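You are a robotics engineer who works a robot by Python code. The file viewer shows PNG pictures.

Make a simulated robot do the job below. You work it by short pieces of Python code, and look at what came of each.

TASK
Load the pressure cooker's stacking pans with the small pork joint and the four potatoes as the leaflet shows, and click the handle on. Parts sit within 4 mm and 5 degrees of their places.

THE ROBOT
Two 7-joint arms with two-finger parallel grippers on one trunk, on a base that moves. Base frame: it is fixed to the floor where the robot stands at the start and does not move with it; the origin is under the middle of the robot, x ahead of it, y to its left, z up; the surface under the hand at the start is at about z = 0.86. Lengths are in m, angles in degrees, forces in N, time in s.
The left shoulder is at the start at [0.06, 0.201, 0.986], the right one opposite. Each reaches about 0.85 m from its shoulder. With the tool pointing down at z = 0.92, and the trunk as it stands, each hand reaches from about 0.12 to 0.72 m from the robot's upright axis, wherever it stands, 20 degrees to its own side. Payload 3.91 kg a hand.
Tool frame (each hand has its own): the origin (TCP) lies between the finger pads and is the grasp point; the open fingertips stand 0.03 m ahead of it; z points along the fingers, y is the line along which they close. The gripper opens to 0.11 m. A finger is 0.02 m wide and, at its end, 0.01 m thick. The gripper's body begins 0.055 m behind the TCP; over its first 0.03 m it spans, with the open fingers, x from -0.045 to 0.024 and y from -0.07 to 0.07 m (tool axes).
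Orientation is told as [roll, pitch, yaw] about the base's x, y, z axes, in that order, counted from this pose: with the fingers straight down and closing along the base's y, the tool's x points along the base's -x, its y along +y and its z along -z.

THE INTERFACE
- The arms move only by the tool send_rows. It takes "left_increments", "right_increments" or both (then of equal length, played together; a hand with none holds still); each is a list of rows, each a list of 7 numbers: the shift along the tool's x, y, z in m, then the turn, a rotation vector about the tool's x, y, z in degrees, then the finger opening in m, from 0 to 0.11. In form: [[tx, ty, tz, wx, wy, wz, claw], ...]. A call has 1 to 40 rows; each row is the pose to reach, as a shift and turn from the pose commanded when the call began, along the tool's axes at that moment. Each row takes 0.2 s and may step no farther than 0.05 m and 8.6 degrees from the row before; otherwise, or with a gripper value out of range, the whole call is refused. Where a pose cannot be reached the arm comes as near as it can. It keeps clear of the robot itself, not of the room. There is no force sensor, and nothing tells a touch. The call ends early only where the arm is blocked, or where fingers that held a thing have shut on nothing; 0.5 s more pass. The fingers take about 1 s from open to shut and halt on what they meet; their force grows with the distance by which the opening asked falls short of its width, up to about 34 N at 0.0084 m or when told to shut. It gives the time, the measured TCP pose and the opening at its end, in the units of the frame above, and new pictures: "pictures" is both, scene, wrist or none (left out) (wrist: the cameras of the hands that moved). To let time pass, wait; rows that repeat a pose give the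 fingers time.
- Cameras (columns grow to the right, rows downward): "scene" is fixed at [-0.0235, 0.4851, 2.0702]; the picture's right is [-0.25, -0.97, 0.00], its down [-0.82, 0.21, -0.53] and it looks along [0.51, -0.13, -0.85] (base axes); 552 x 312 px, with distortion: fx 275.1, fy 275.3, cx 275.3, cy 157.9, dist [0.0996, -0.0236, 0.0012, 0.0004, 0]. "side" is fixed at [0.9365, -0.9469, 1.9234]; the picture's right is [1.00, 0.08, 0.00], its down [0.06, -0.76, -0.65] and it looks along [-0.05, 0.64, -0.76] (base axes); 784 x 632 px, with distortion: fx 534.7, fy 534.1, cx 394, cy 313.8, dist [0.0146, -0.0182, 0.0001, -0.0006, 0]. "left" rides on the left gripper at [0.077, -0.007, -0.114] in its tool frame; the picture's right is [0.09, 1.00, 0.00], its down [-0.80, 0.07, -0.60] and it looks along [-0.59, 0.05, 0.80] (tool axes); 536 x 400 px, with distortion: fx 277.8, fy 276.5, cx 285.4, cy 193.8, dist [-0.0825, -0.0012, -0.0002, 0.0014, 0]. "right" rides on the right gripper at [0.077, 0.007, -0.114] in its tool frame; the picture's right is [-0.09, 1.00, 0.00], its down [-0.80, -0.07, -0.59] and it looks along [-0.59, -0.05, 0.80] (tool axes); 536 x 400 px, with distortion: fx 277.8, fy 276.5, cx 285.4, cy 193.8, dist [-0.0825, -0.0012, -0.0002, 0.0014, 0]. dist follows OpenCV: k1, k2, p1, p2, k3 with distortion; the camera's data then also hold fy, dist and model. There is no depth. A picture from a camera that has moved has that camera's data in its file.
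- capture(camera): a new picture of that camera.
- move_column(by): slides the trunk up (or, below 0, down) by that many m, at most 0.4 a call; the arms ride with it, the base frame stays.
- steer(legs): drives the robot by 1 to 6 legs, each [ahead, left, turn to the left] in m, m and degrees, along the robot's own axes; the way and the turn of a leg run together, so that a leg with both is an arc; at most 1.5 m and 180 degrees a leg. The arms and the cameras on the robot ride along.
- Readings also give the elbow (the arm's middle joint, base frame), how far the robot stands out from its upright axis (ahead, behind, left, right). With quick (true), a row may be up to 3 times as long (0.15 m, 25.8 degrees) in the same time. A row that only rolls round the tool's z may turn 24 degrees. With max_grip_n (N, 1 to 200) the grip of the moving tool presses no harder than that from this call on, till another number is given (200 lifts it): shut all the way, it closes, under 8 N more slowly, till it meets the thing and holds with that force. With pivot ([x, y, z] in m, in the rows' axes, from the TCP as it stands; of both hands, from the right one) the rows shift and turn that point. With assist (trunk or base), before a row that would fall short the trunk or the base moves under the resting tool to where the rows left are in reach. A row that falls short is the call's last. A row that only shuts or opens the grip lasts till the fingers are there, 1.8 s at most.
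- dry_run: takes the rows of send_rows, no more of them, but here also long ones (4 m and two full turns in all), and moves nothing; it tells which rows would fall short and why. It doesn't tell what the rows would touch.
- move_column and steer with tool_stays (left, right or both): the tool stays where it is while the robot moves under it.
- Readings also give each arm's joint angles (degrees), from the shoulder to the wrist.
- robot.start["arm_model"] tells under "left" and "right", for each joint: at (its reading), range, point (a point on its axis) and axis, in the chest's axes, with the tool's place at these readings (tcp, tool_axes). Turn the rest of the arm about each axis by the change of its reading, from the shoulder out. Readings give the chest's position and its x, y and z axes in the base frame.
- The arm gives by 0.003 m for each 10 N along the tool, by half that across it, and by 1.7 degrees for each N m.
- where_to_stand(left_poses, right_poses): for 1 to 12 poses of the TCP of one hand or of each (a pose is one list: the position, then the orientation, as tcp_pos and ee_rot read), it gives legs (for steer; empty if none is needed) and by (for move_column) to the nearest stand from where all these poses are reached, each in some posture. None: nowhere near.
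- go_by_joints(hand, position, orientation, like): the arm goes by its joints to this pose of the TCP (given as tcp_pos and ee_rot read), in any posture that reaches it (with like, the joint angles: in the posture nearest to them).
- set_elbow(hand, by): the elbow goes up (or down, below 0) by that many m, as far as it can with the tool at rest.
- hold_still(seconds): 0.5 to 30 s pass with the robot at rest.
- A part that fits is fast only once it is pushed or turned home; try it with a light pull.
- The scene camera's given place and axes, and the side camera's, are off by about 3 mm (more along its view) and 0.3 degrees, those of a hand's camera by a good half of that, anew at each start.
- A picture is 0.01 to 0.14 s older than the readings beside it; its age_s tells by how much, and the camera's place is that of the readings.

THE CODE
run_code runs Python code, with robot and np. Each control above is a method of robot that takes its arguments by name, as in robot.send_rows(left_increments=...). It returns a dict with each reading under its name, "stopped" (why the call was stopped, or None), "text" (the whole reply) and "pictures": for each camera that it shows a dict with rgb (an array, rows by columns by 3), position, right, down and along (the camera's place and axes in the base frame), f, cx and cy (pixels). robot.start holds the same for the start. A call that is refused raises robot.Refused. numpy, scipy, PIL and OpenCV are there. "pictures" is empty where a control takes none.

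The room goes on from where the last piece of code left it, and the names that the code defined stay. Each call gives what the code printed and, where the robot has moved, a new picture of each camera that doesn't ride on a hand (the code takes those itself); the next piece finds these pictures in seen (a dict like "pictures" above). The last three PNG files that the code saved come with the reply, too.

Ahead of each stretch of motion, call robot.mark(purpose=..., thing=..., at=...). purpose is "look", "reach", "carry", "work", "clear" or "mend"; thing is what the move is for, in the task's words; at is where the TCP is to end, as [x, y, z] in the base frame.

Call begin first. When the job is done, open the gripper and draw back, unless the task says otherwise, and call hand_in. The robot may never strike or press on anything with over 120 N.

Request:
begin()

```text
The code runs in /workdir/runs/start0.
clock: 0.0
left_tcp_pos: [0.3183, 0.3135, 1.1535]
left_ee_rot: [-0.1, 0.2, 0.0]
left_opening: 0.11
left_joint angles: [1.3, -8.5, 5.5, 88.4, -19.6, 100.9, 0.5]
left_elbow: [0.0088, 0.3167, 1.3028]
right_tcp_pos: [0.378, -0.0154, 1.1462]
right_ee_rot: [0.1, -0.1, 0.0]
right_opening: 0.1102
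right_joint angles: [93.4, -42.5, 98.5, 74.5, 22.4, 99.9, 10.6]
right_elbow: [0.0756, -0.0735, 1.2971]
trunk travel left (down, up): [-0.43, 0.16]
robot x, y, heading: [-0.0028, -0.0024, 0.2]
stands out: [0.422, 0.287, 0.383, 0.287]
chest position: [0.0004, -0.0003, 0.9867]
chest axes: [[1.0, 0.0, -0.0009], [0.0, 1.0, -0.001], [0.0009, 0.001, 1.0]]
at 0 s; pictures: scene, side
```

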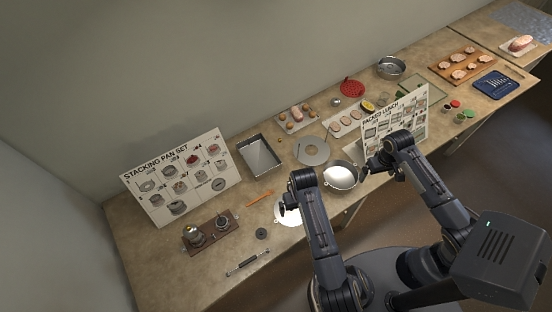

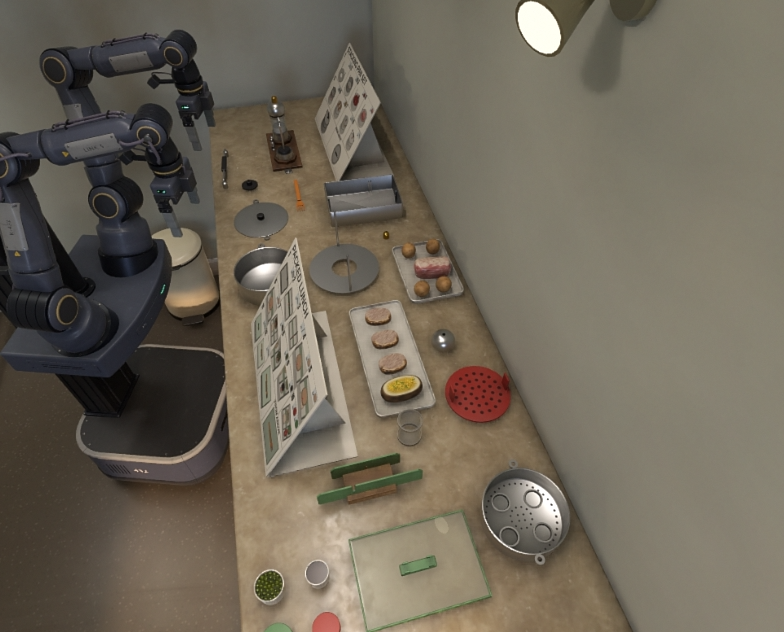

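```python
from PIL import Image
import cv2
print(robot.start.keys())
print(robot.start['text'])
P={}
for c in ['scene','side','left','right']:
    r=robot.capture(camera=c); P[c]=r['pictures'][c]
    print(c,{k:v for k,v in P[c].items() if k!='rgb'})
def crop(p,box,s,name):
    im=Image.fromarray(p['rgb'] if isinstance(p,dict) else p).crop(box)
    im.resize((int(im.width*s),int(im.height*s)),Image.LANCZOS).save(name)
crop(P['scene'],(100,110,290,300),6,'a.png')
crop(P['left'],(0,0,536,400),2,'b.png')
crop(P['right'],(0,0,536,400),2,'c.png')
print(robot.start['arm_model'])
```

```text
dict_keys(['stopped', 'text', 'clock', 'left_tcp_pos', 'left_ee_rot', 'left_opening', 'left_joint angles', 'left_elbow', 'right_tcp_pos', 'right_ee_rot', 'right_opening', 'right_joint angles', 'right_elbow', 'trunk travel left (down, up)', 'robot x, y, heading', 'stands out', 'chest position', 'chest axes', 'pictures', 'arm_model'])
clock: 0.0
left_tcp_pos: [0.3183, 0.3135, 1.1535]
left_ee_rot: [-0.1, 0.2, 0.0]
left_opening: 0.11
left_joint angles: [1.3, -8.5, 5.5, 88.4, -19.6, 100.9, 0.5]
left_elbow: [0.0088, 0.3167, 1.3028]
right_tcp_pos: [0.378, -0.0154, 1.1462]
right_ee_rot: [0.1, -0.1, 0.0]
right_opening: 0.1102
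right_joint angles: [93.4, -42.5, 98.5, 74.5, 22.4, 99.9, 10.6]
right_elbow: [0.0756, -0.0735, 1.2971]
trunk travel left (down, up): [-0.43, 0.16]
robot x, y, heading: [-0.0028, -0.0024, 0.2]
stands out: [0.422, 0.287, 0.383, 0.287]
chest position: [0.0004, -0.0003, 0.9867]
chest axes: [[1.0, 0.0, -0.0009], [0.0, 1.0, -0.001], [0.0009, 0.001, 1.0]]
scene {'position': array([-0.0235,  0.4851,  2.0702]), 'right': array([-0.2527, -0.9675,  0.    ]), 'down': array([-0.8194,  0.214 , -0.5318]), 'along': array([ 0.5145, -0.1344, -0.8469]), 'f': 275.1, 'cx': 275.3, 'cy': 157.9, 'fy': 275.3, 'dist': array([ 0.0996, -0.0236,  0.0012,  0.0004,  0.    ]), 'model': 'radial', 'age_s': 0.021}
side {'position': array([ 0.9365, -0.9469,  1.9234]), 'right': array([0.9964, 0.0844, 0.    ]), 'down': array([ 0.0645, -0.7611, -0.6454]), 'along': array([-0.0545,  0.6431, -0.7638]), 'f': 534.7, 'cx': 394.0, 'cy': 313.8, 'fy': 534.1, 'dist': array([ 0.0146, -0.0182,  0.0001, -0.0006,  0.    ]), 'model': 'radial', 'age_s': 0.031}
left {'position': array([0.2412, 0.3065, 1.2697]), 'right': array([-0.0869,  0.9962, -0.0014]), 'down': array([0.8022, 0.0709, 0.5928]), 'along': array([ 0.5907,  0.0503, -0.8054]), 'f': 277.8, 'cx': 285.4, 'cy': 193.8, 'fy': 276.5, 'dist': array([-0.0825, -0.0012, -0.0002,  0.0014,  0.    ]), 'model': 'radial', 'age_s': 0.051}
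right {'position': array([ 0.3004, -0.0081,  1.2609]), 'right': array([ 0.0899,  0.996 , -0.0015]), 'down': array([ 0.8013, -0.0714,  0.594 ]), 'along': array([ 0.5915, -0.0545, -0.8044]), 'f': 277.8, 'cx': 285.4, 'cy': 193.8, 'fy': 276.5, 'dist': array([-0.0825, -0.0012, -0.0002,  0.0014,  0.    ]), 'model': 'radial', 'age_s': 0.041}
{'left': {'at': [1.29, -8.46, 5.47, 88.38, -19.55, 100.89, 0.51], 'range': [[-129.0, 129.0], [-84.0, 118.0], [-147.0, 147.0], [2.0, 152.0], [-164.0, 164.0], [-115.0, 115.0], [-172.0, 172.0]], 'point': [[0.0592, 0.1454, -0.1508], [0.0591, 0.2005, 0.0005], [0.0441, 0.2344, 0.0948], [0.0091, 0.3137, 0.315], [0.1071, 0.3128, 0.3339], [0.3154, 0.3109, 0.3742], [0.3154, 0.311, 0.3042]], 'axis': [[-0.0009, 0.342, 0.9397], [-0.0223, 0.9395, -0.3419], [0.148, -0.3352, -0.9305], [0.0721, 0.942, -0.3278], [-0.9818, 0.0091, -0.1898], [0.0091, 1.0, 0.0009], [-0.0008, -0.0008, 1.0]], 'slides': [False, False, False, False, False, False, False], 'tcp': [0.3156, 0.3111, 0.1692], 'tool_axes': [[-1.0, 0.0002, -0.0008], [0.0002, 1.0, 0.0008], [0.0008, 0.0008, -1.0]]}, 'right': {'at': [93.38, -42.54, 98.47, 74.48, 22.43, 99.91, 10.59], 'range': [[-129.0, 129.0], [-84.0, 118.0], [-147.0, 147.0], [2.0, 152.0], [-164.0, 164.0], [-115.0, 115.0], [-172.0, 172.0]], 'point': [[0.0592, -0.147, -0.151], [0.0591, -0.2024, 0.0001], [0.063, -0.1638, 0.0938], [0.0723, -0.0737, 0.3124], [0.1689, -0.0558, 0.3298], [0.3743, -0.0176, 0.3669], [0.3745, -0.0175, 0.2969]], 'axis': [[0.0009, 0.3438, -0.9391], [0.9983, -0.0553, -0.0193], [0.039, 0.3805, 0.924], [-0.1037, 0.9212, -0.3751], [0.9681, 0.18, 0.1746], [-0.183, 0.9831, 0.0008], [0.0023, 0.0012, -1.0]], 'slides': [False, False, False, False, False, False, False], 'tcp': [0.3748, -0.0173, 0.1619], 'tool_axes': [[-1.0, 0.0008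, -0.0023], [0.0008, 1.0, 0.0012], [0.0023, 0.0012, -1.0]]}}
at 0 s; pictures: a.png, b.png, c.png
```

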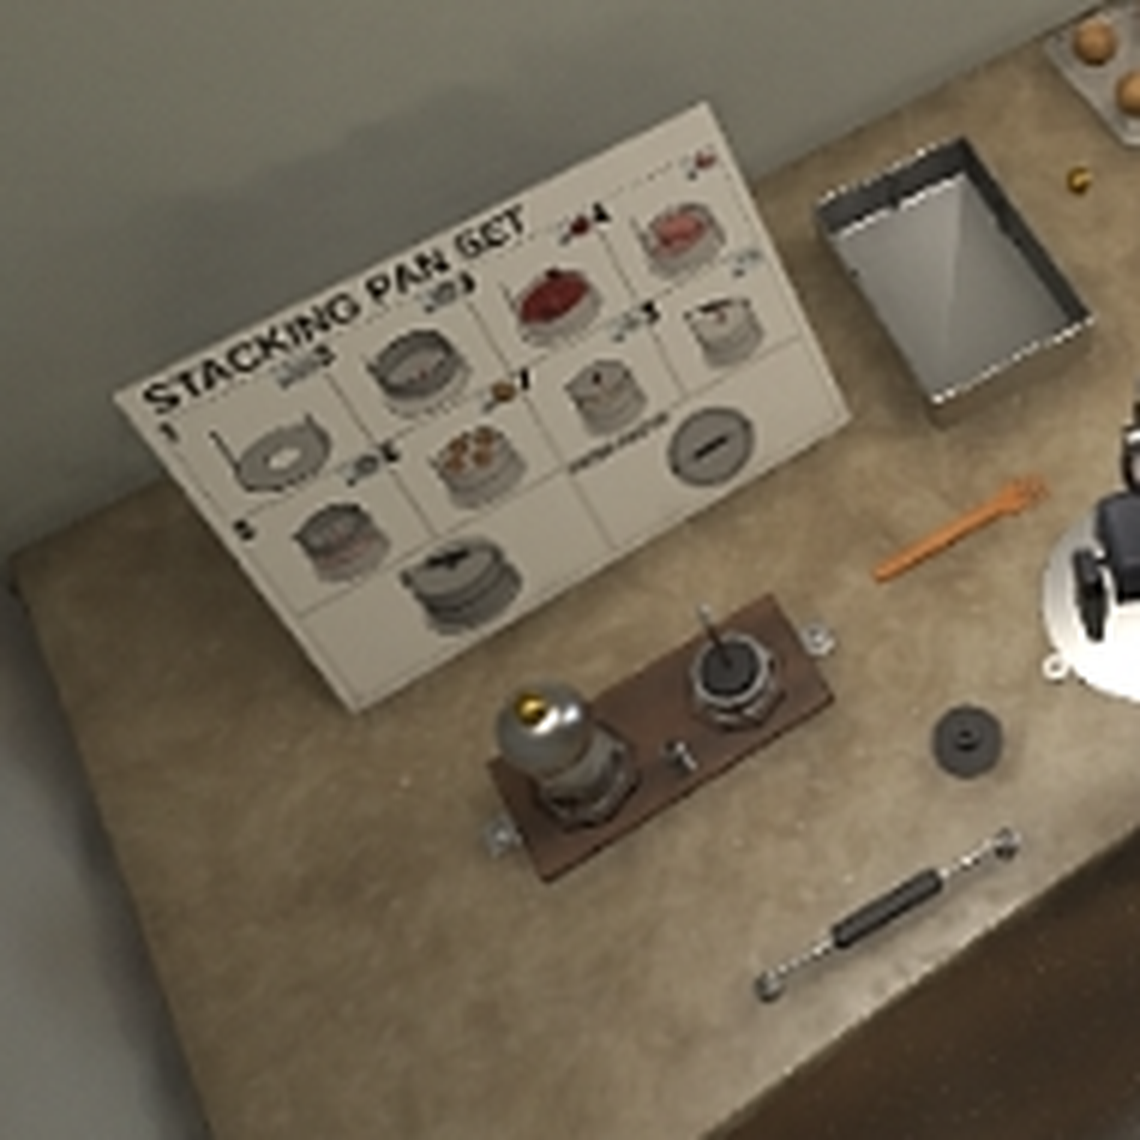

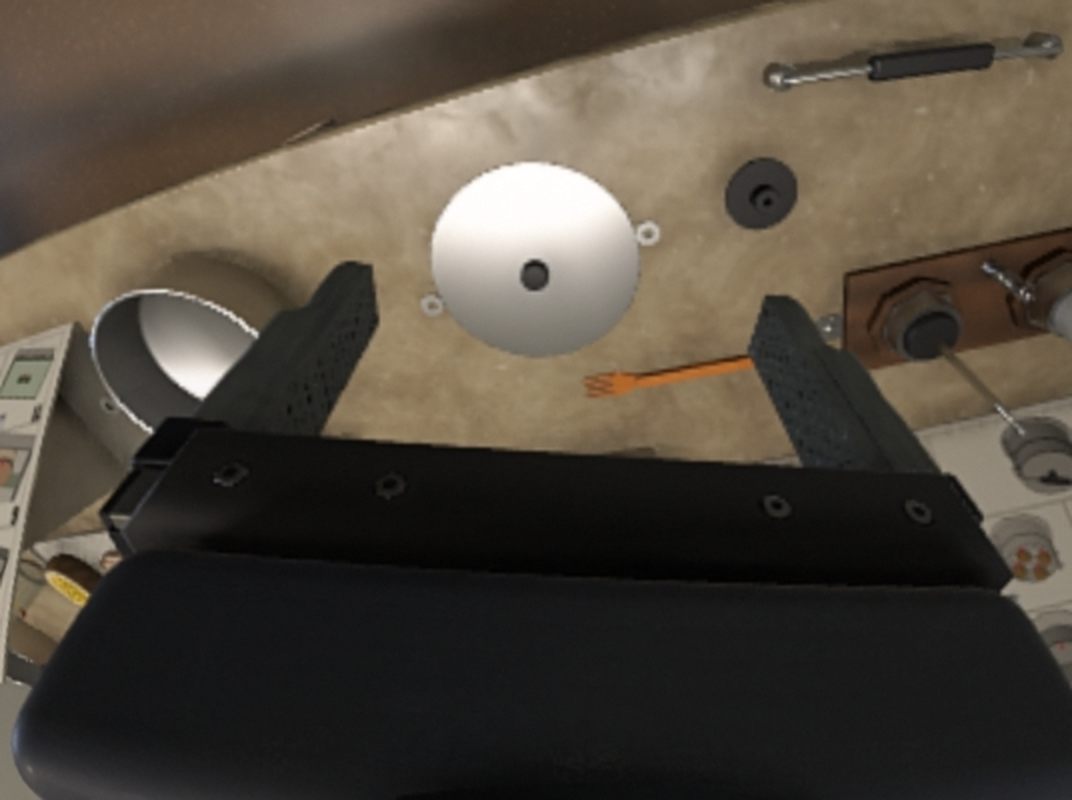

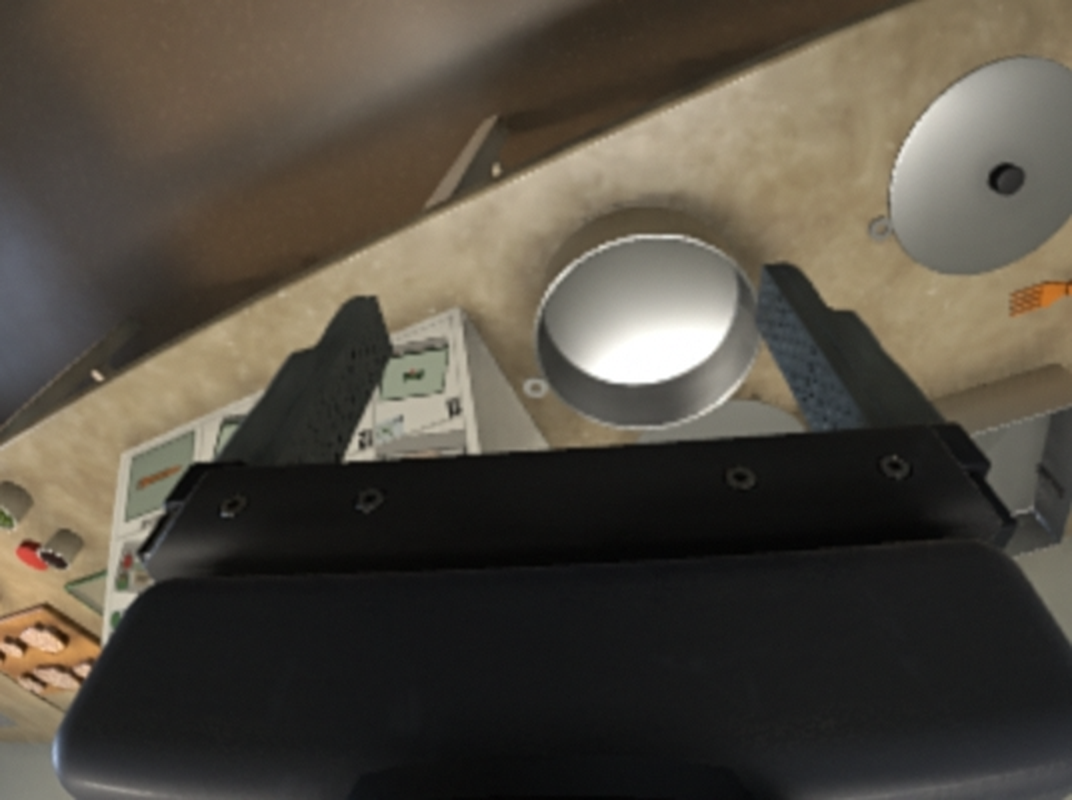

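```python
def avg(c,n=8):
    L=[robot.capture(camera=c)['pictures'][c] for i in range(n)]
    p=dict(L[0]); p['rgb']=np.mean([l['rgb'] for l in L],0).round().astype(np.uint8); return p
for c in P: P[c]=avg(c)
crop(P['side'],(210,130,480,340),5,'a.png')
crop(P['side'],(420,340,600,580),5,'b.png')
crop(P['scene'],(260,30,450,210),6,'c.png')
```

```text
at 0 s; pictures: a.png, b.png, c.png
```

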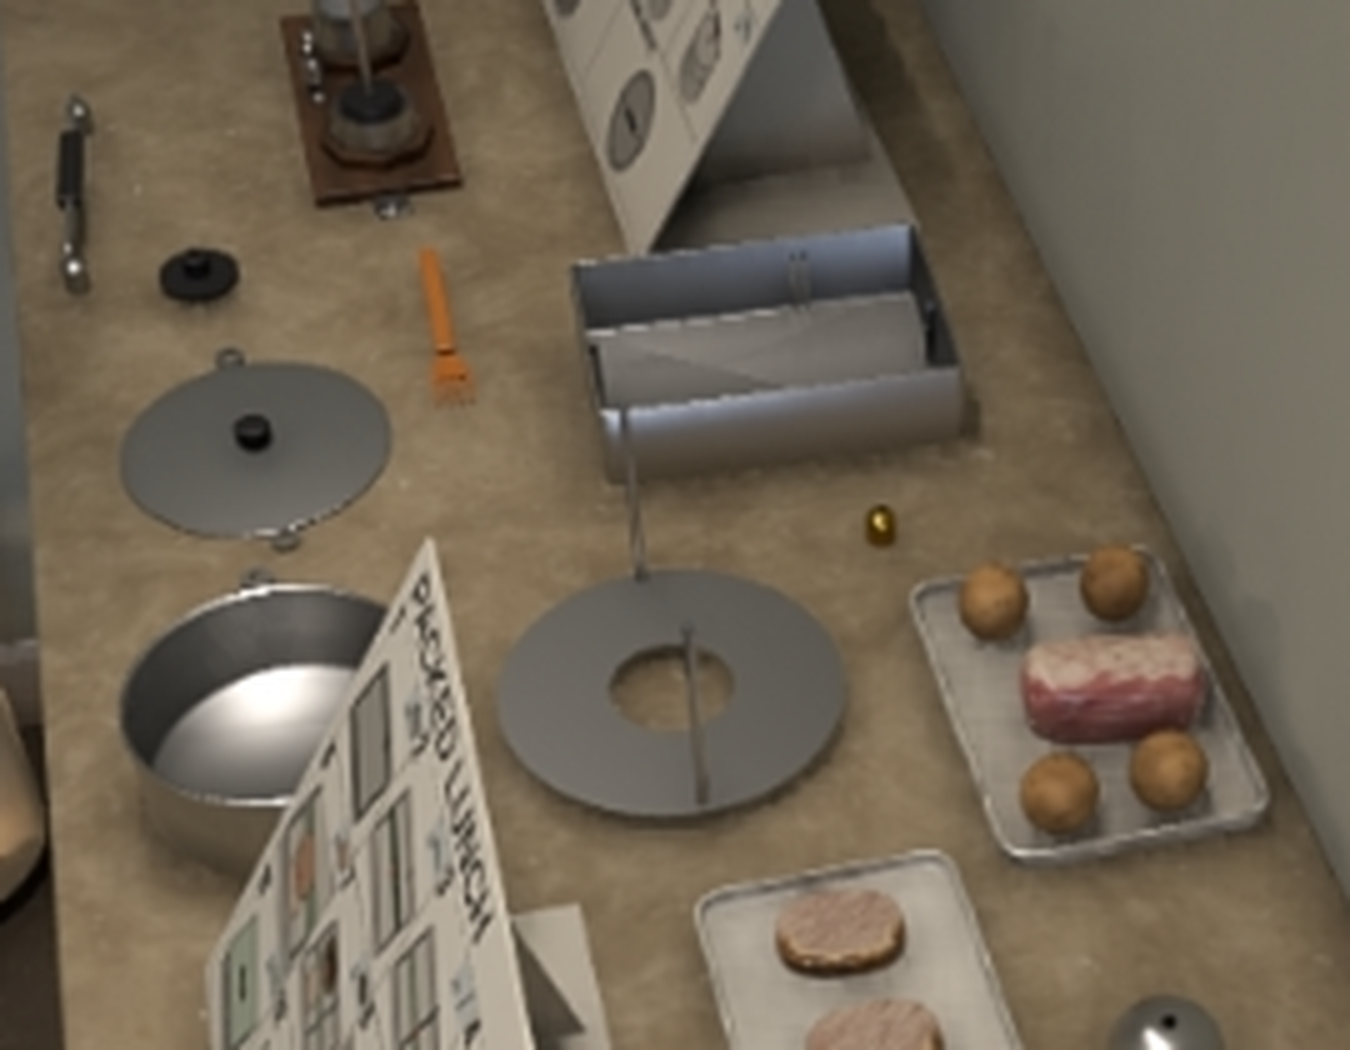

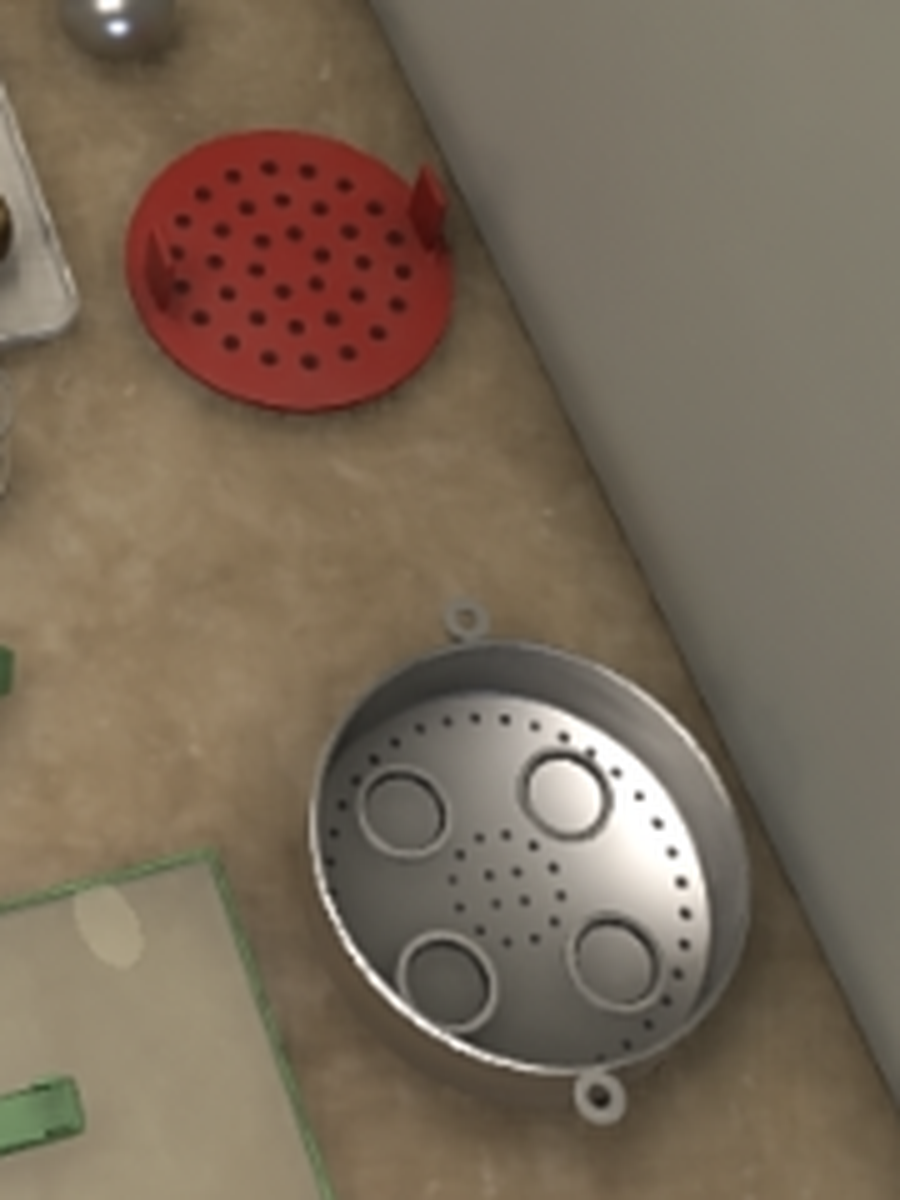

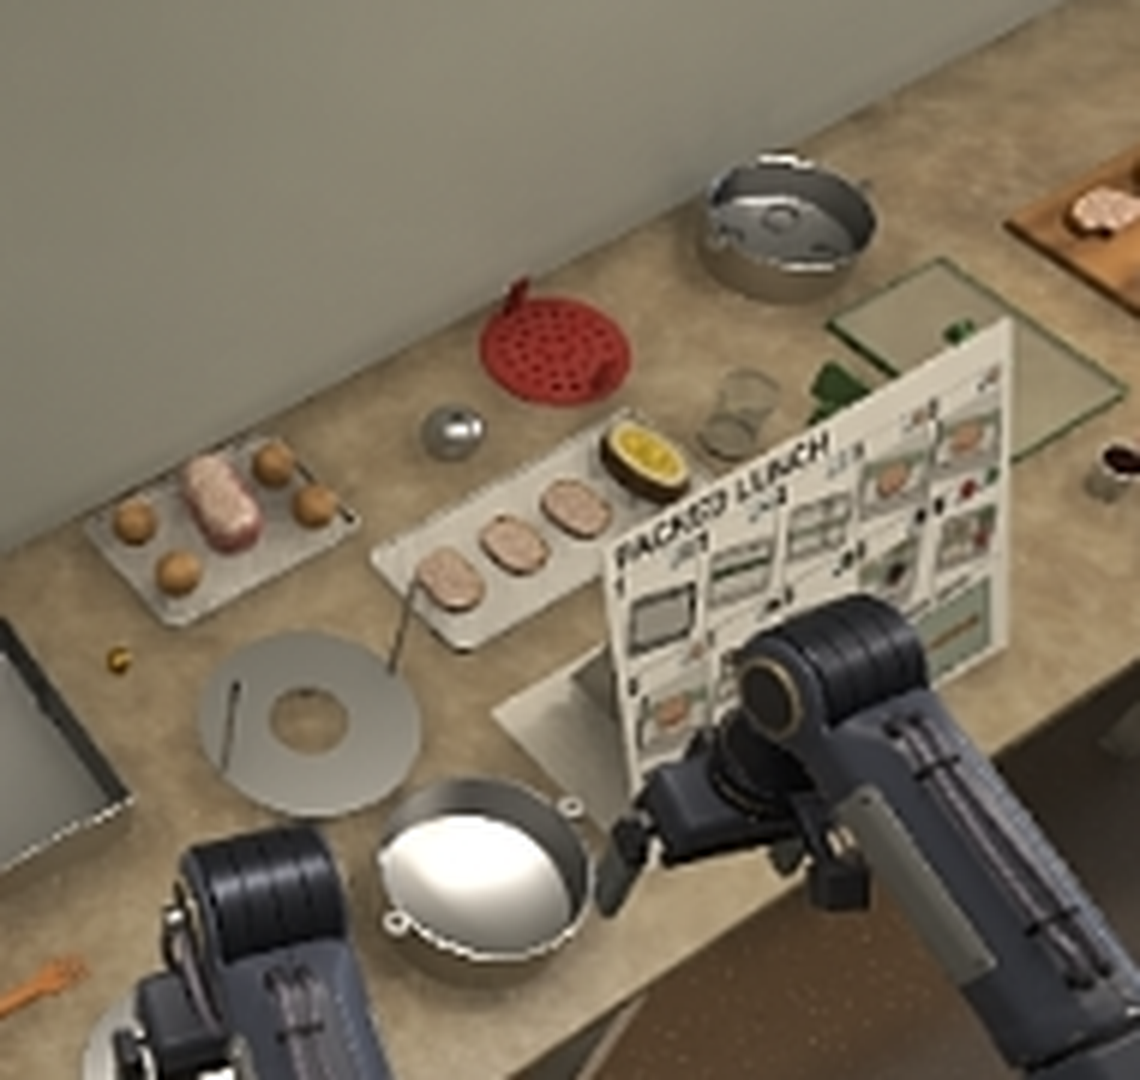

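```python
from scipy.spatial.transform import Rotation as Rot, Slerp
from scipy.optimize import least_squares
from PIL import ImageDraw
def KD(p): return np.array([[p['f'],0,p['cx']],[0,p['fy'],p['cy']],[0,0,1.]]),np.array(p['dist'],float)
def RC(p):
    R=np.array([p['right'],p['down'],p['along']],float); u,s,vt=np.linalg.svd(R); return u@vt
def proj(p,X):
    X=np.asarray(X,float); sh=X.shape[:-1]
    Xc=(X.reshape(-1,3)-p['position'])@RC(p).T
    z=np.maximum(Xc[:,2],1e-3)
    x=Xc[:,0]/z;y=Xc[:,1]/z;k1,k2,p1,p2,k3=p['dist'];r2=x*x+y*y
    d=1+k1*r2+k2*r2**2
    u=p['f']*(x*d+2*p1*x*y+p2*(r2+2*x*x))+p['cx'];v=p['fy']*(y*d+p1*(r2+2*y*y)+2*p2*x*y)+p['cy']
    u[r2>3]=-1e4
    return np.stack([u,v],-1).reshape(sh+(2,))
def ray(p,uv):
    K,D=KD(p)
    n=cv2.undistortPointsIter(np.array(uv,float).reshape(-1,1,2),K,D,None,None,(3,100,1e-9)).reshape(-1,2)
    d=np.c_[n,np.ones(len(n))]@RC(p); d/=np.linalg.norm(d,axis=1)[:,None]
    return d[0] if np.ndim(uv)==1 else d
def onz(p,uv,z):
    d=ray(p,uv); t=(z-p['position'][2])/d[...,2]; return p['position']+d*np.asarray(t)[...,None]
def tri(obs):
    A=np.zeros((3,3));b=np.zeros(3)
    for p,uv in obs:
        d=ray(p,uv);M=np.eye(3)-np.outer(d,d);A+=M;b+=M@p['position']
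    X=np.linalg.solve(A,b)
    return X,[np.round(proj(p,X)-uv,1) for p,uv in obs]
def ortho(p,z,xr,yr,res=0.001,name=None,grid=0.05,marks=()):
    xs=np.arange(xr[1],xr[0],-res);ys=np.arange(yr[1],yr[0],-res)
    Y,X=np.meshgrid(ys,xs)
    uv=proj(p,np.stack([X,Y,np.full_like(X,z)],-1)).astype(np.float32)
    im=Image.fromarray(cv2.remap(p['rgb'],uv[...,0],uv[...,1],cv2.INTER_CUBIC))
    d=ImageDraw.Draw(im,'RGBA')
    if grid:
        for g in np.arange(np.ceil(xr[0]/grid)*grid,xr[1],grid):
            r=(xr[1]-g)/res; d.line([(0,r),(im.width,r)],fill=(0,255,255,60)); d.text((2,r),'%.3f'%g,fill=(255,255,0))
        for g in np.arange(np.ceil(yr[0]/grid)*grid,yr[1],grid):
            c=(yr[1]-g)/res; d.line([(c,0),(c,im.height)],fill=(0,255,255,60)); d.text((c+2,2),'%.3f'%g,fill=(255,255,0))
    for m in marks:
        c=(yr[1]-m[1])/res;r=(xr[1]-m[0])/res;rr=(m[2]/res if len(m)>2 else 2); d.ellipse([c-rr,r-rr,c+rr,r+rr],outline=(255,0,255))
    if name: im.save(name)
    return im
np.set_printoptions(precision=4,suppress=True,linewidth=160)
ortho(P['side'],0.86,(0.2,1.3),(-0.8,0.9),0.00125,'a.png',0.1)
ortho(P['scene'],0.86,(0.2,1.3),(-0.8,0.9),0.00125,'b.png',0.1)
def S(u,v): return (P['side'],(210+(u+.5)/5-.5,130+(v+.5)/5-.5))
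def S2(u,v): return (P['side'],(420+(u+.5)/5-.5,340+(v+.5)/5-.5))
def C(u,v): return (P['scene'],(260+(u+.5)/6-.5,30+(v+.5)/6-.5))
def C0(u,v): return (P['scene'],(100+(u+.5)/6-.5,110+(v+.5)/6-.5))
def L(u,v): return (P['left'],((u+.5)/2-.5,(v+.5)/2-.5))
def R_(u,v): return (P['right'],((u+.5)/2-.5,(v+.5)/2-.5))
for n,o in dict(rodLb=[S(641,578),C(224,768)],rodLt=[S(624,412),C(237,683)],rodRb=[S(702,799),C(392,671)],rodRt=[S(687,627),C(416,583)],
  panEarL=[S(256,577),C(397,921)],panEarR=[C(570,805),R_(535,387)],lidknob=[S(253,428),L(535,276),R_(1010,179)],lidEarR=[S(286,541),L(432,305),R_(880,229)],lidEarL=[S(230,358),L(648,233)],
  hR=[S(75,268),L(777,77),C0(1006,843)],hL=[S(77,107),L(1046,44),C0(767,984)],gold=[S(881,524),C(119,660)],
  p1=[S(993,601),C(178,572)],p2=[S(1114,583),C(134,522)],p3=[S(1059,793),C(314,505)],p4=[S(1169,770),C(273,465)],
  tabFar=[S2(428,185),C(518,287)],stEarR=[S2(600,1097),C(863,186)]).items():
    print(n,*tri(o))
```

```text
rodLb [0.6783 0.186  0.8702] [array([ 0.3, -0.2]), array([0.1, 0.1])]
rodLt [0.6795 0.1834 0.9939] [array([ 0.3, -0.2]), array([0.2, 0.2])]
rodRb [0.7373 0.0133 0.8727] [array([ 0.1, -0.1]), array([0., 0.])]
rodRt [0.737  0.0137 0.998 ] [array([-0.2,  0.1]), array([-0.1, -0.1])]
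panEarL [0.4805 0.1113 0.9232] [array([ 0.2, -0.1]), array([0.1, 0.1])]
panEarR [ 0.5446 -0.058   0.9238] [array([ 0., -0.]), array([ 0. , -0.1])]
lidknob [0.4251 0.2932 0.8756] [array([ 0.4, -0.3]), array([-0.5, -0.3]), array([-0. , -0.6])]
lidEarR [0.4636 0.2093 0.8628] [array([ 0.5, -0.5]), array([-0.5, -0.5]), array([-0.4, -0.5])]
lidEarL [0.3872 0.3761 0.8618] [array([ 0.4, -0.3]), array([-0.6, -1. ])]
hR [0.2703 0.4425 0.8729] [array([0.3, 0.1]), array([ 1. , -0.8]), array([ 0.2, -0.1])]
hL [0.2221 0.6171 0.8764] [array([0.4, 0.1]), array([ 1., -0.]), array([0.4, 0.2])]
gold [0.8117 0.2438 0.8704] [array([ 0.1, -0.1]), array([0.1, 0.1])]
p1 [0.8832 0.1684 0.8847] [array([ 0.3, -0.2]), array([0.1, 0.1])]
p2 [0.9512 0.1912 0.8834] [array([ 0.4, -0.3]), array([0.2, 0.2])]
p3 [0.9278 0.023  0.8847] [array([ 0.2, -0.2]), array([0.1, 0.1])]
p4 [0.9855 0.0448 0.8846] [array([ 0.2, -0.1]), array([0.1, 0.1])]
tabFar [ 1.1302 -0.2553  0.9062] [array([-0.2,  0.1]), array([-0. , -0.1])]
stEarR [ 1.1707 -0.6437  0.909 ] [array([-0.7,  0.4]), array([-0.2, -0.2])]
at 0 s; pictures: a.png, b.png
```

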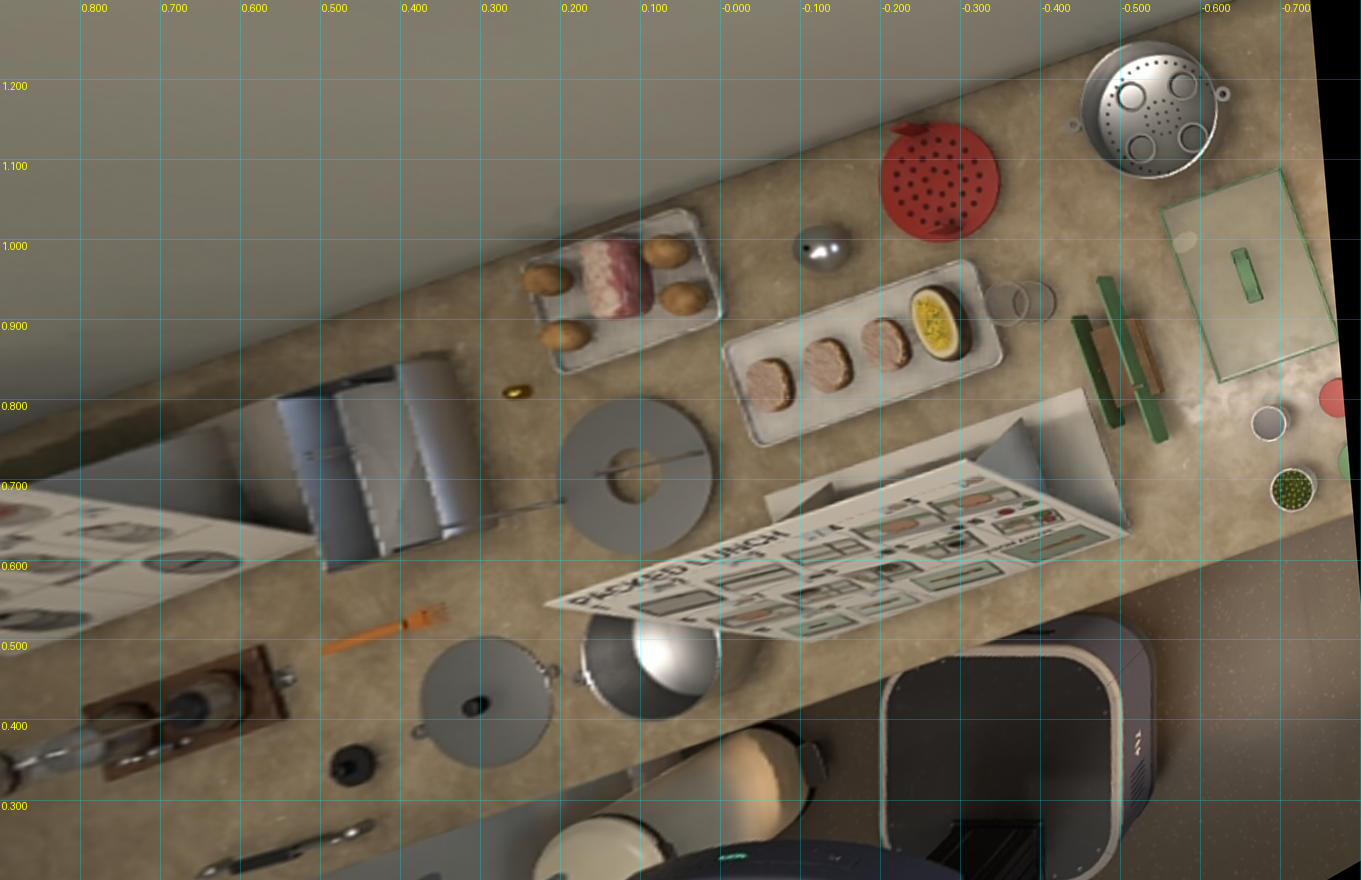

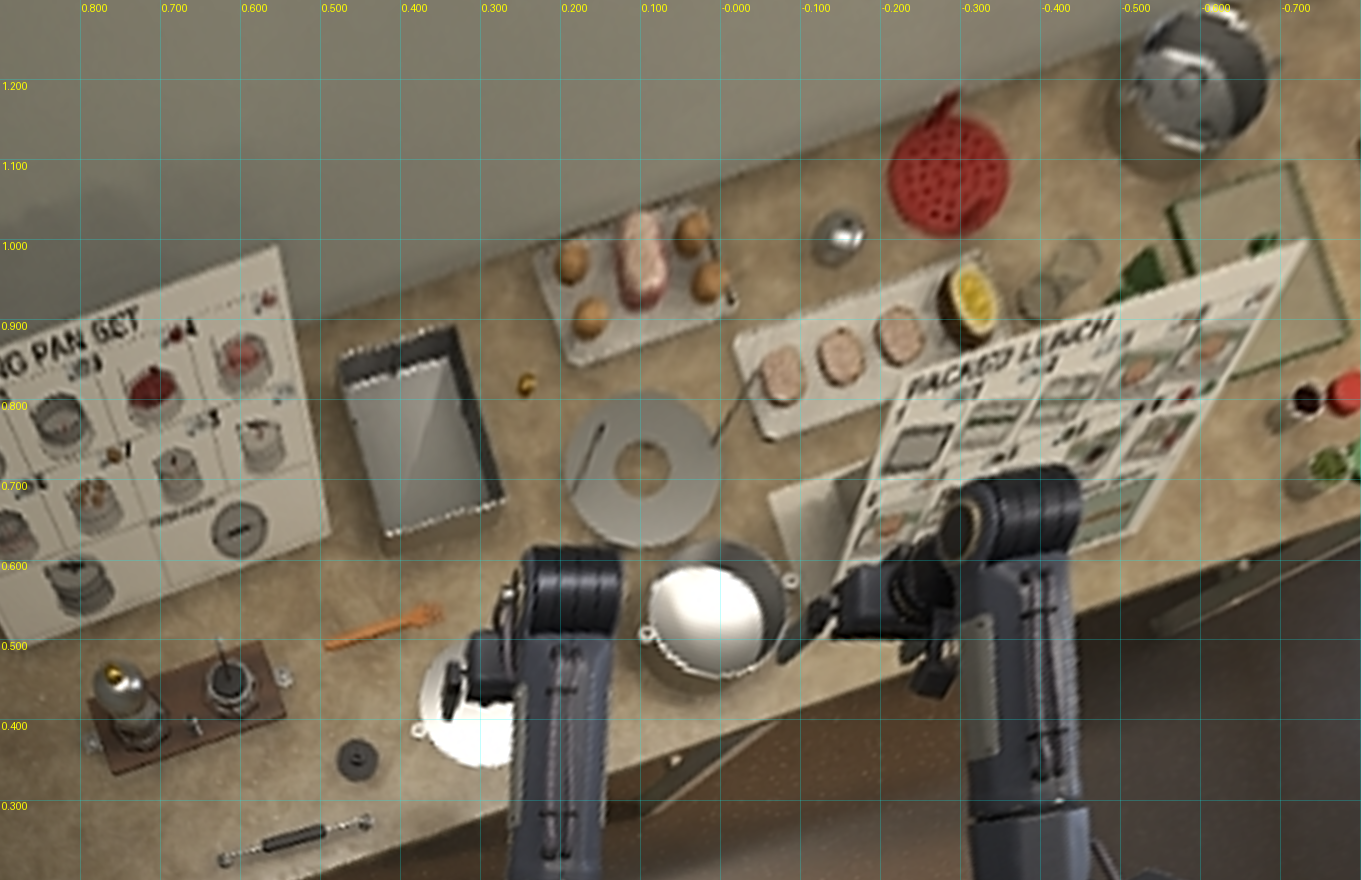

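```python
crop(P['side'],(0,20,260,500),3,'a.png')
crop(P['scene'],(270,110,552,312),4.5,'b.png')
def s0(u,v): return (P['side'],(u,v))
def c0(u,v): return (P['scene'],(u,v))
LF={}
for n,o in dict(TL=[s0(349.5,43),C0(114,392)],TR=[s0(380.5,99),C0(705,100)],BR=[S(641,256),C0(851,416)],BL=[s0(314.5,119),C0(356,713)],
   pTL=[S(429,538),C(602,541)],pTR=[s0(326,394),C(1010,315)],pBR=[s0(266,476),C(1008,650)]).items():
    LF[n],e=tri(o);print(n,LF[n],e)
def rect(p,name,W=1400,H=1000):
    a,b=np.meshgrid(np.linspace(-.02,1.02,W),np.linspace(-.02,1.02,H))
    X=LF['TL']+a[...,None]*(LF['TR']-LF['TL'])+b[...,None]*(LF['BL']-LF['TL'])
    uv=proj(p,X).astype(np.float32)
    Image.fromarray(cv2.remap(p['rgb'],uv[...,0],uv[...,1],cv2.INTER_LANCZOS4)).save(name)
rect(P['scene'],'c.png',1000,750)
```

```text
TL [0.6268 0.9304 1.1216] [array([ 0.6, -0.7]), array([0.6, 0.6])]
TR [0.7699 0.5394 1.1296] [array([-0.4,  0.4]), array([-0.2, -0.3])]
BR [0.6304 0.4869 0.872 ] [array([-0.4,  0.3]), array([-0.2, -0.2])]
BL [0.4847 0.8778 0.8619] [array([ 0.5, -0.4]), array([0.4, 0.4])]
pTL [ 0.6446 -0.0731  1.1281] [array([ 0.6, -0.3]), array([0.3, 0.2])]
pTR [ 0.7774 -0.4673  1.1263] [array([-0.2,  0.1]), array([-0.1, -0.1])]
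pBR [ 0.6315 -0.5147  0.8616] [array([-1.6,  0.8]), array([-0.7, -0.4])]
at 0 s; pictures: a.png, b.png, c.png
```

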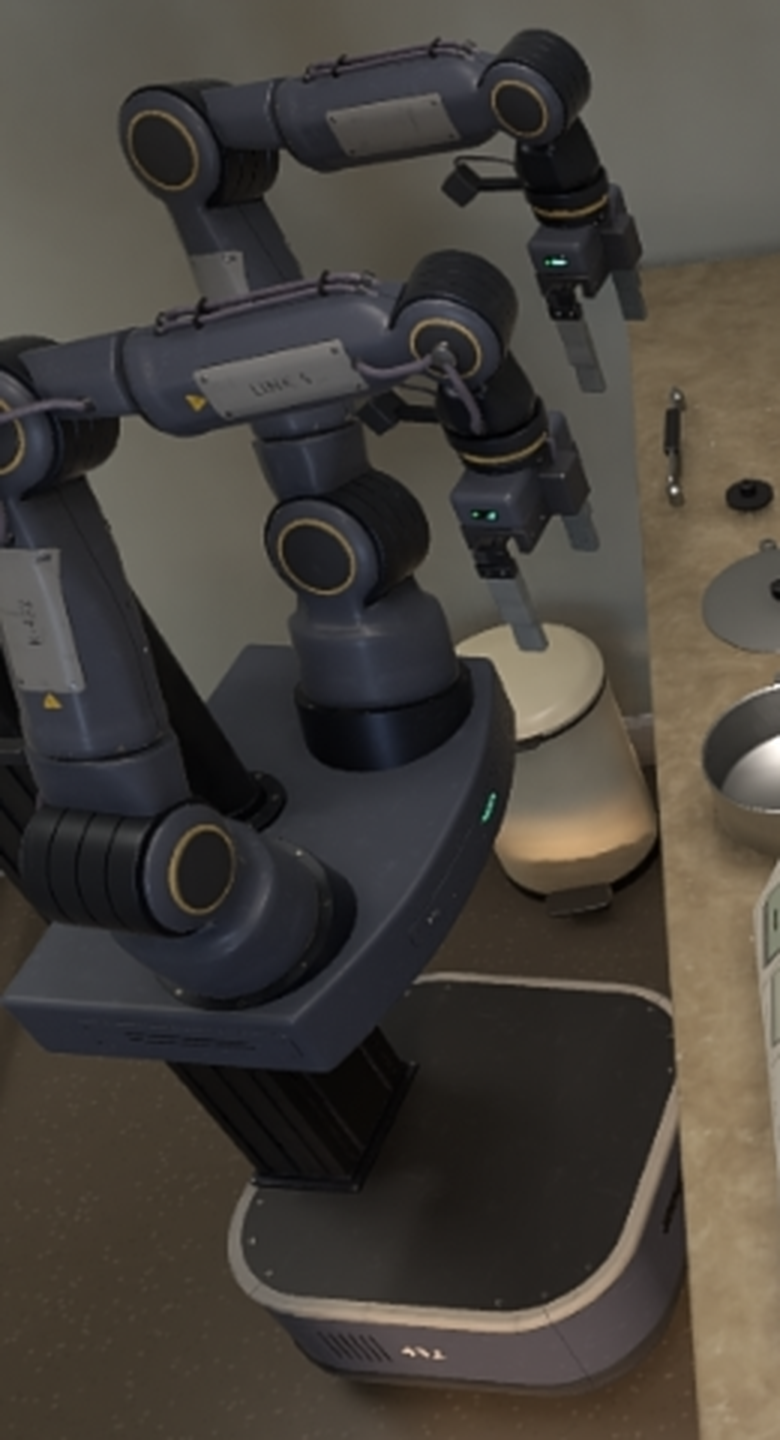

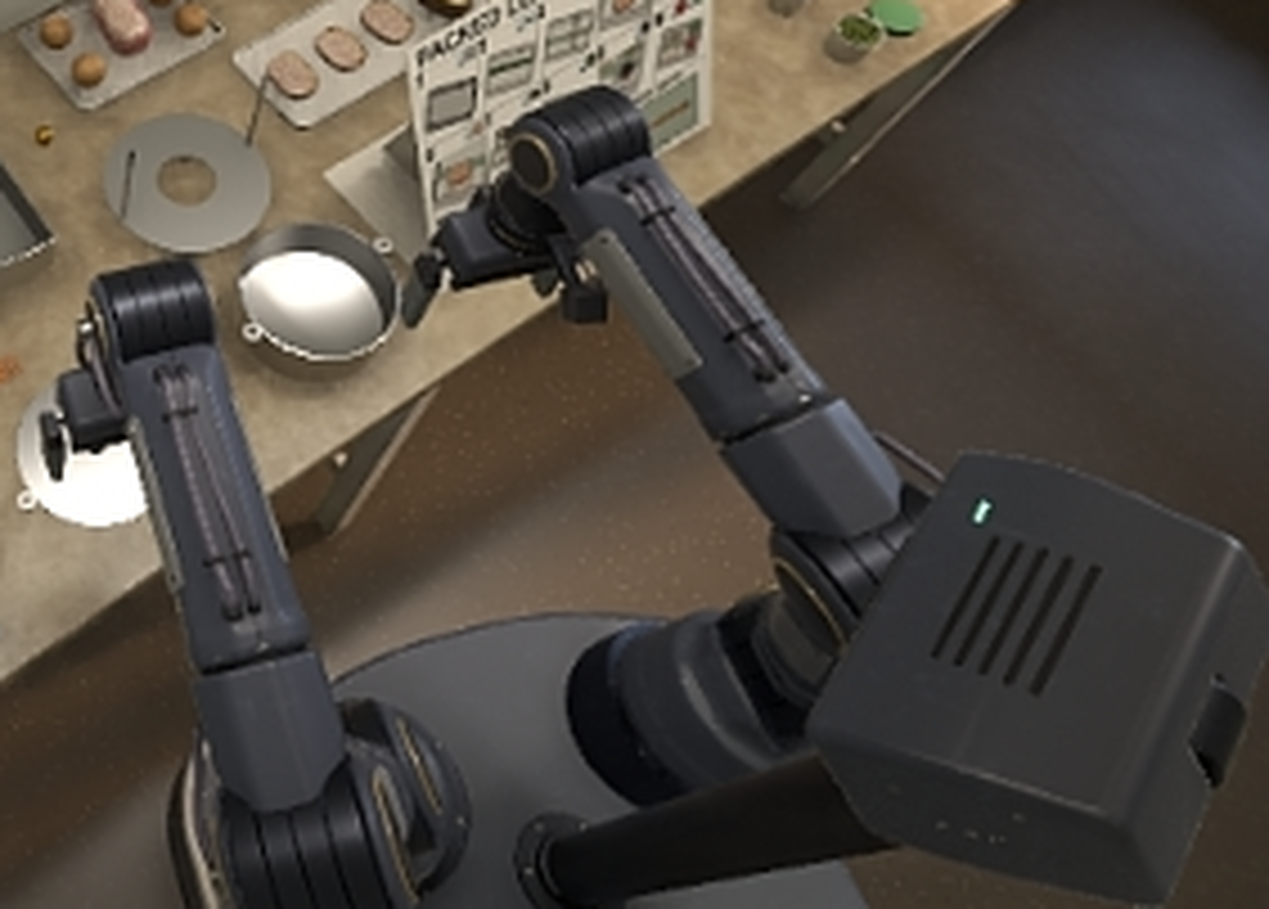

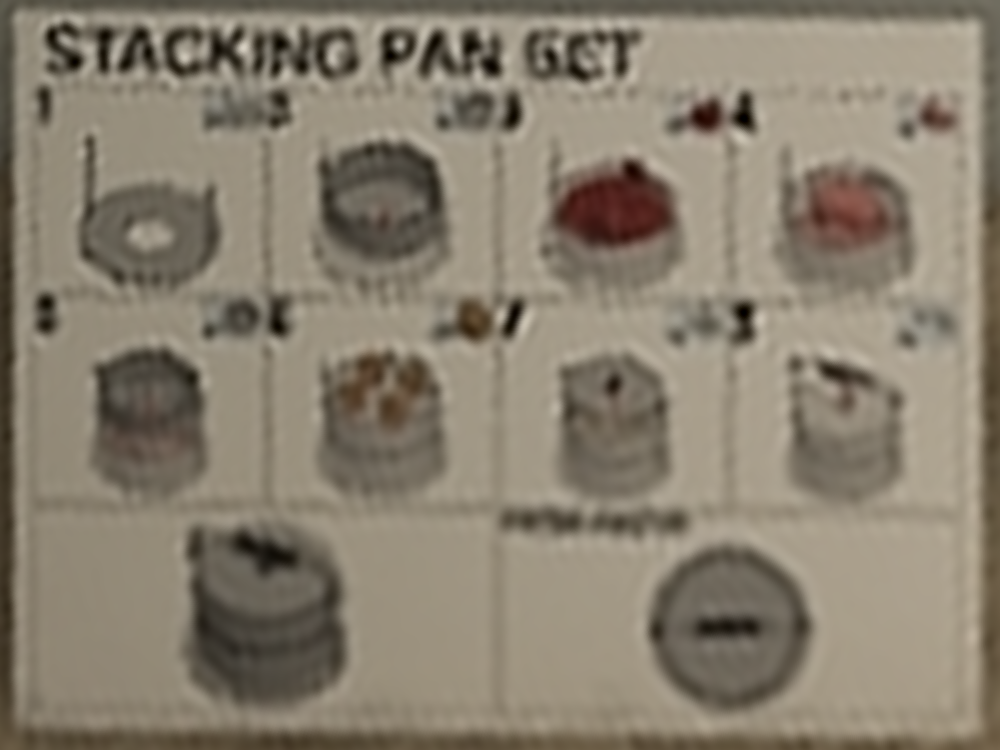

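```python
def s3(u,v): return ((u+.5)/3-.5,20+(v+.5)/3-.5)
for z in (0.78,0.80,0.82,0.84):
    print(z,onz(P['side'],[s3(298,1013),s3(492,659),s3(5,998),s3(245,647),s3(470,800),s3(420,880)],z)[:,:2].round(3).tolist())
print('bin',onz(P['side'],[s3(580,905),s3(660,840),s3(510,870)],0.0))
print('base',onz(P['side'],[s3(450,1325),s3(540,978),s3(665,1150),s3(232,1250)],0.25))
E=onz(P['side'],[(212,160),(225,380),(240,620)],0.86);print('edge',E)
Wl=onz(P['side'],[S(930,20)[1],S2(480,220)[1],S2(880,1070)[1]],0.86);print('wall',Wl)
th=np.arctan2(E[2,0]-E[0,0],E[0,1]-E[2,1]);print(np.degrees(th))
nn=np.array([np.cos(th),np.sin(th),0]);tt=np.array([-np.sin(th),np.cos(th),0]);print(E@nn,Wl@nn)
R0=np.diag([-1.,1,-1])
def RR(rpy): return Rot.from_euler('xyz',rpy,degrees=True).as_matrix()@R0
def RPY(R): return Rot.from_matrix(R@R0).as_euler('xyz',degrees=True)
AM=robot.start['arm_model']
def fk(h,q,chest=(0,0,0.9867),hd=0):
    m=AM[h];R=np.eye(3);t=np.zeros(3);pts=[]
    for i in range(7):
        p=np.array(m['point'][i]);a=np.array(m['axis'][i]);a=a/np.linalg.norm(a)
        pts.append(R@p+t)
        Ri=cv2.Rodrigues(a*np.radians(q[i]-m['at'][i]))[0]
        t=R@(p-Ri@p)+t;R=R@Ri
    pts.append(R@np.array(m['tcp'])+t)
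    Rc=Rot.from_euler('z',hd,degrees=True).as_matrix()
    return np.array(pts)@Rc.T+chest,Rc@R@np.array(m['tool_axes']).T
def ik(h,pos,R,q0,chest=(0,0,0.9867),hd=0):
    rg=np.array(AM[h]['range'],float);q0=np.clip(q0,rg[:,0]+2.1,rg[:,1]-2.1)
    def f(q):
        p,Rq=fk(h,q,chest,hd);return np.r_[(p[-1]-pos)*1000,np.degrees(Rot.from_matrix(Rq.T@R).as_rotvec())*3,(q-q0)*0.02]
    r=least_squares(f,q0,bounds=(rg[:,0]+2,rg[:,1]-2));return r.x,np.linalg.norm(r.fun[:3]),np.linalg.norm(r.fun[3:6])/3
for h in AM:
    p,_=fk(h,AM[h]['at']);print(h,np.linalg.norm(p[3]-p[1]),np.linalg.norm(p[5]-p[3]),np.linalg.norm(p[7]-p[5]))
ortho(P['side'],0.875,(0.97,1.17),(-0.38,-0.18),0.00025,'a.png',0.02)
ortho(P['side'],0.91,(1.02,1.27),(-0.68,-0.43),0.0003,'b.png',0.02)
crop(P['left'],(365,0,536,70),8,'c.png')
```

```text
0.78 [[0.1, -0.198], [0.103, 0.262], [-0.163, -0.204], [-0.164, 0.258], [0.155, 0.062], [0.147, -0.041]]
0.8 [[0.115, -0.211], [0.118, 0.241], [-0.143, -0.217], [-0.145, 0.237], [0.169, 0.044], [0.16, -0.057]]
0.82 [[0.13, -0.224], [0.132, 0.22], [-0.124, -0.23], [-0.126, 0.216], [0.182, 0.027], [0.174, -0.073]]
0.84 [[0.144, -0.237], [0.147, 0.199], [-0.105, -0.243], [-0.106, 0.195], [0.196, 0.009], [0.188, -0.089]]
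bin [[-0.1268  0.5481  0.    ]
 [-0.0434  0.6906  0.    ]
 [-0.2596  0.6086  0.    ]]
base [[ 0.0649 -0.2446  0.25  ]
 [-0.0001  0.2297  0.25  ]
 [ 0.236  -0.0077  0.25  ]
 [-0.2168 -0.1769  0.25  ]]
edge [[ 0.1805  0.5847  0.86  ]
 [ 0.4817 -0.2885  0.86  ]
 [ 0.6516 -0.7741  0.86  ]]
wall [[ 0.7941  0.8045  0.86  ]
 [ 1.1627 -0.2411  0.86  ]
 [ 1.2893 -0.6095  0.86  ]]
19.12132748652313
[0.3621 0.3606 0.3621] [1.0138 1.0196 1.0185]
left 0.3379711378209685 0.3119810410906406 0.20500019512185844
right 0.33803730563356477 0.311963876113886 0.20500082926661548
at 0 s; pictures: a.png, b.png, c.png
```

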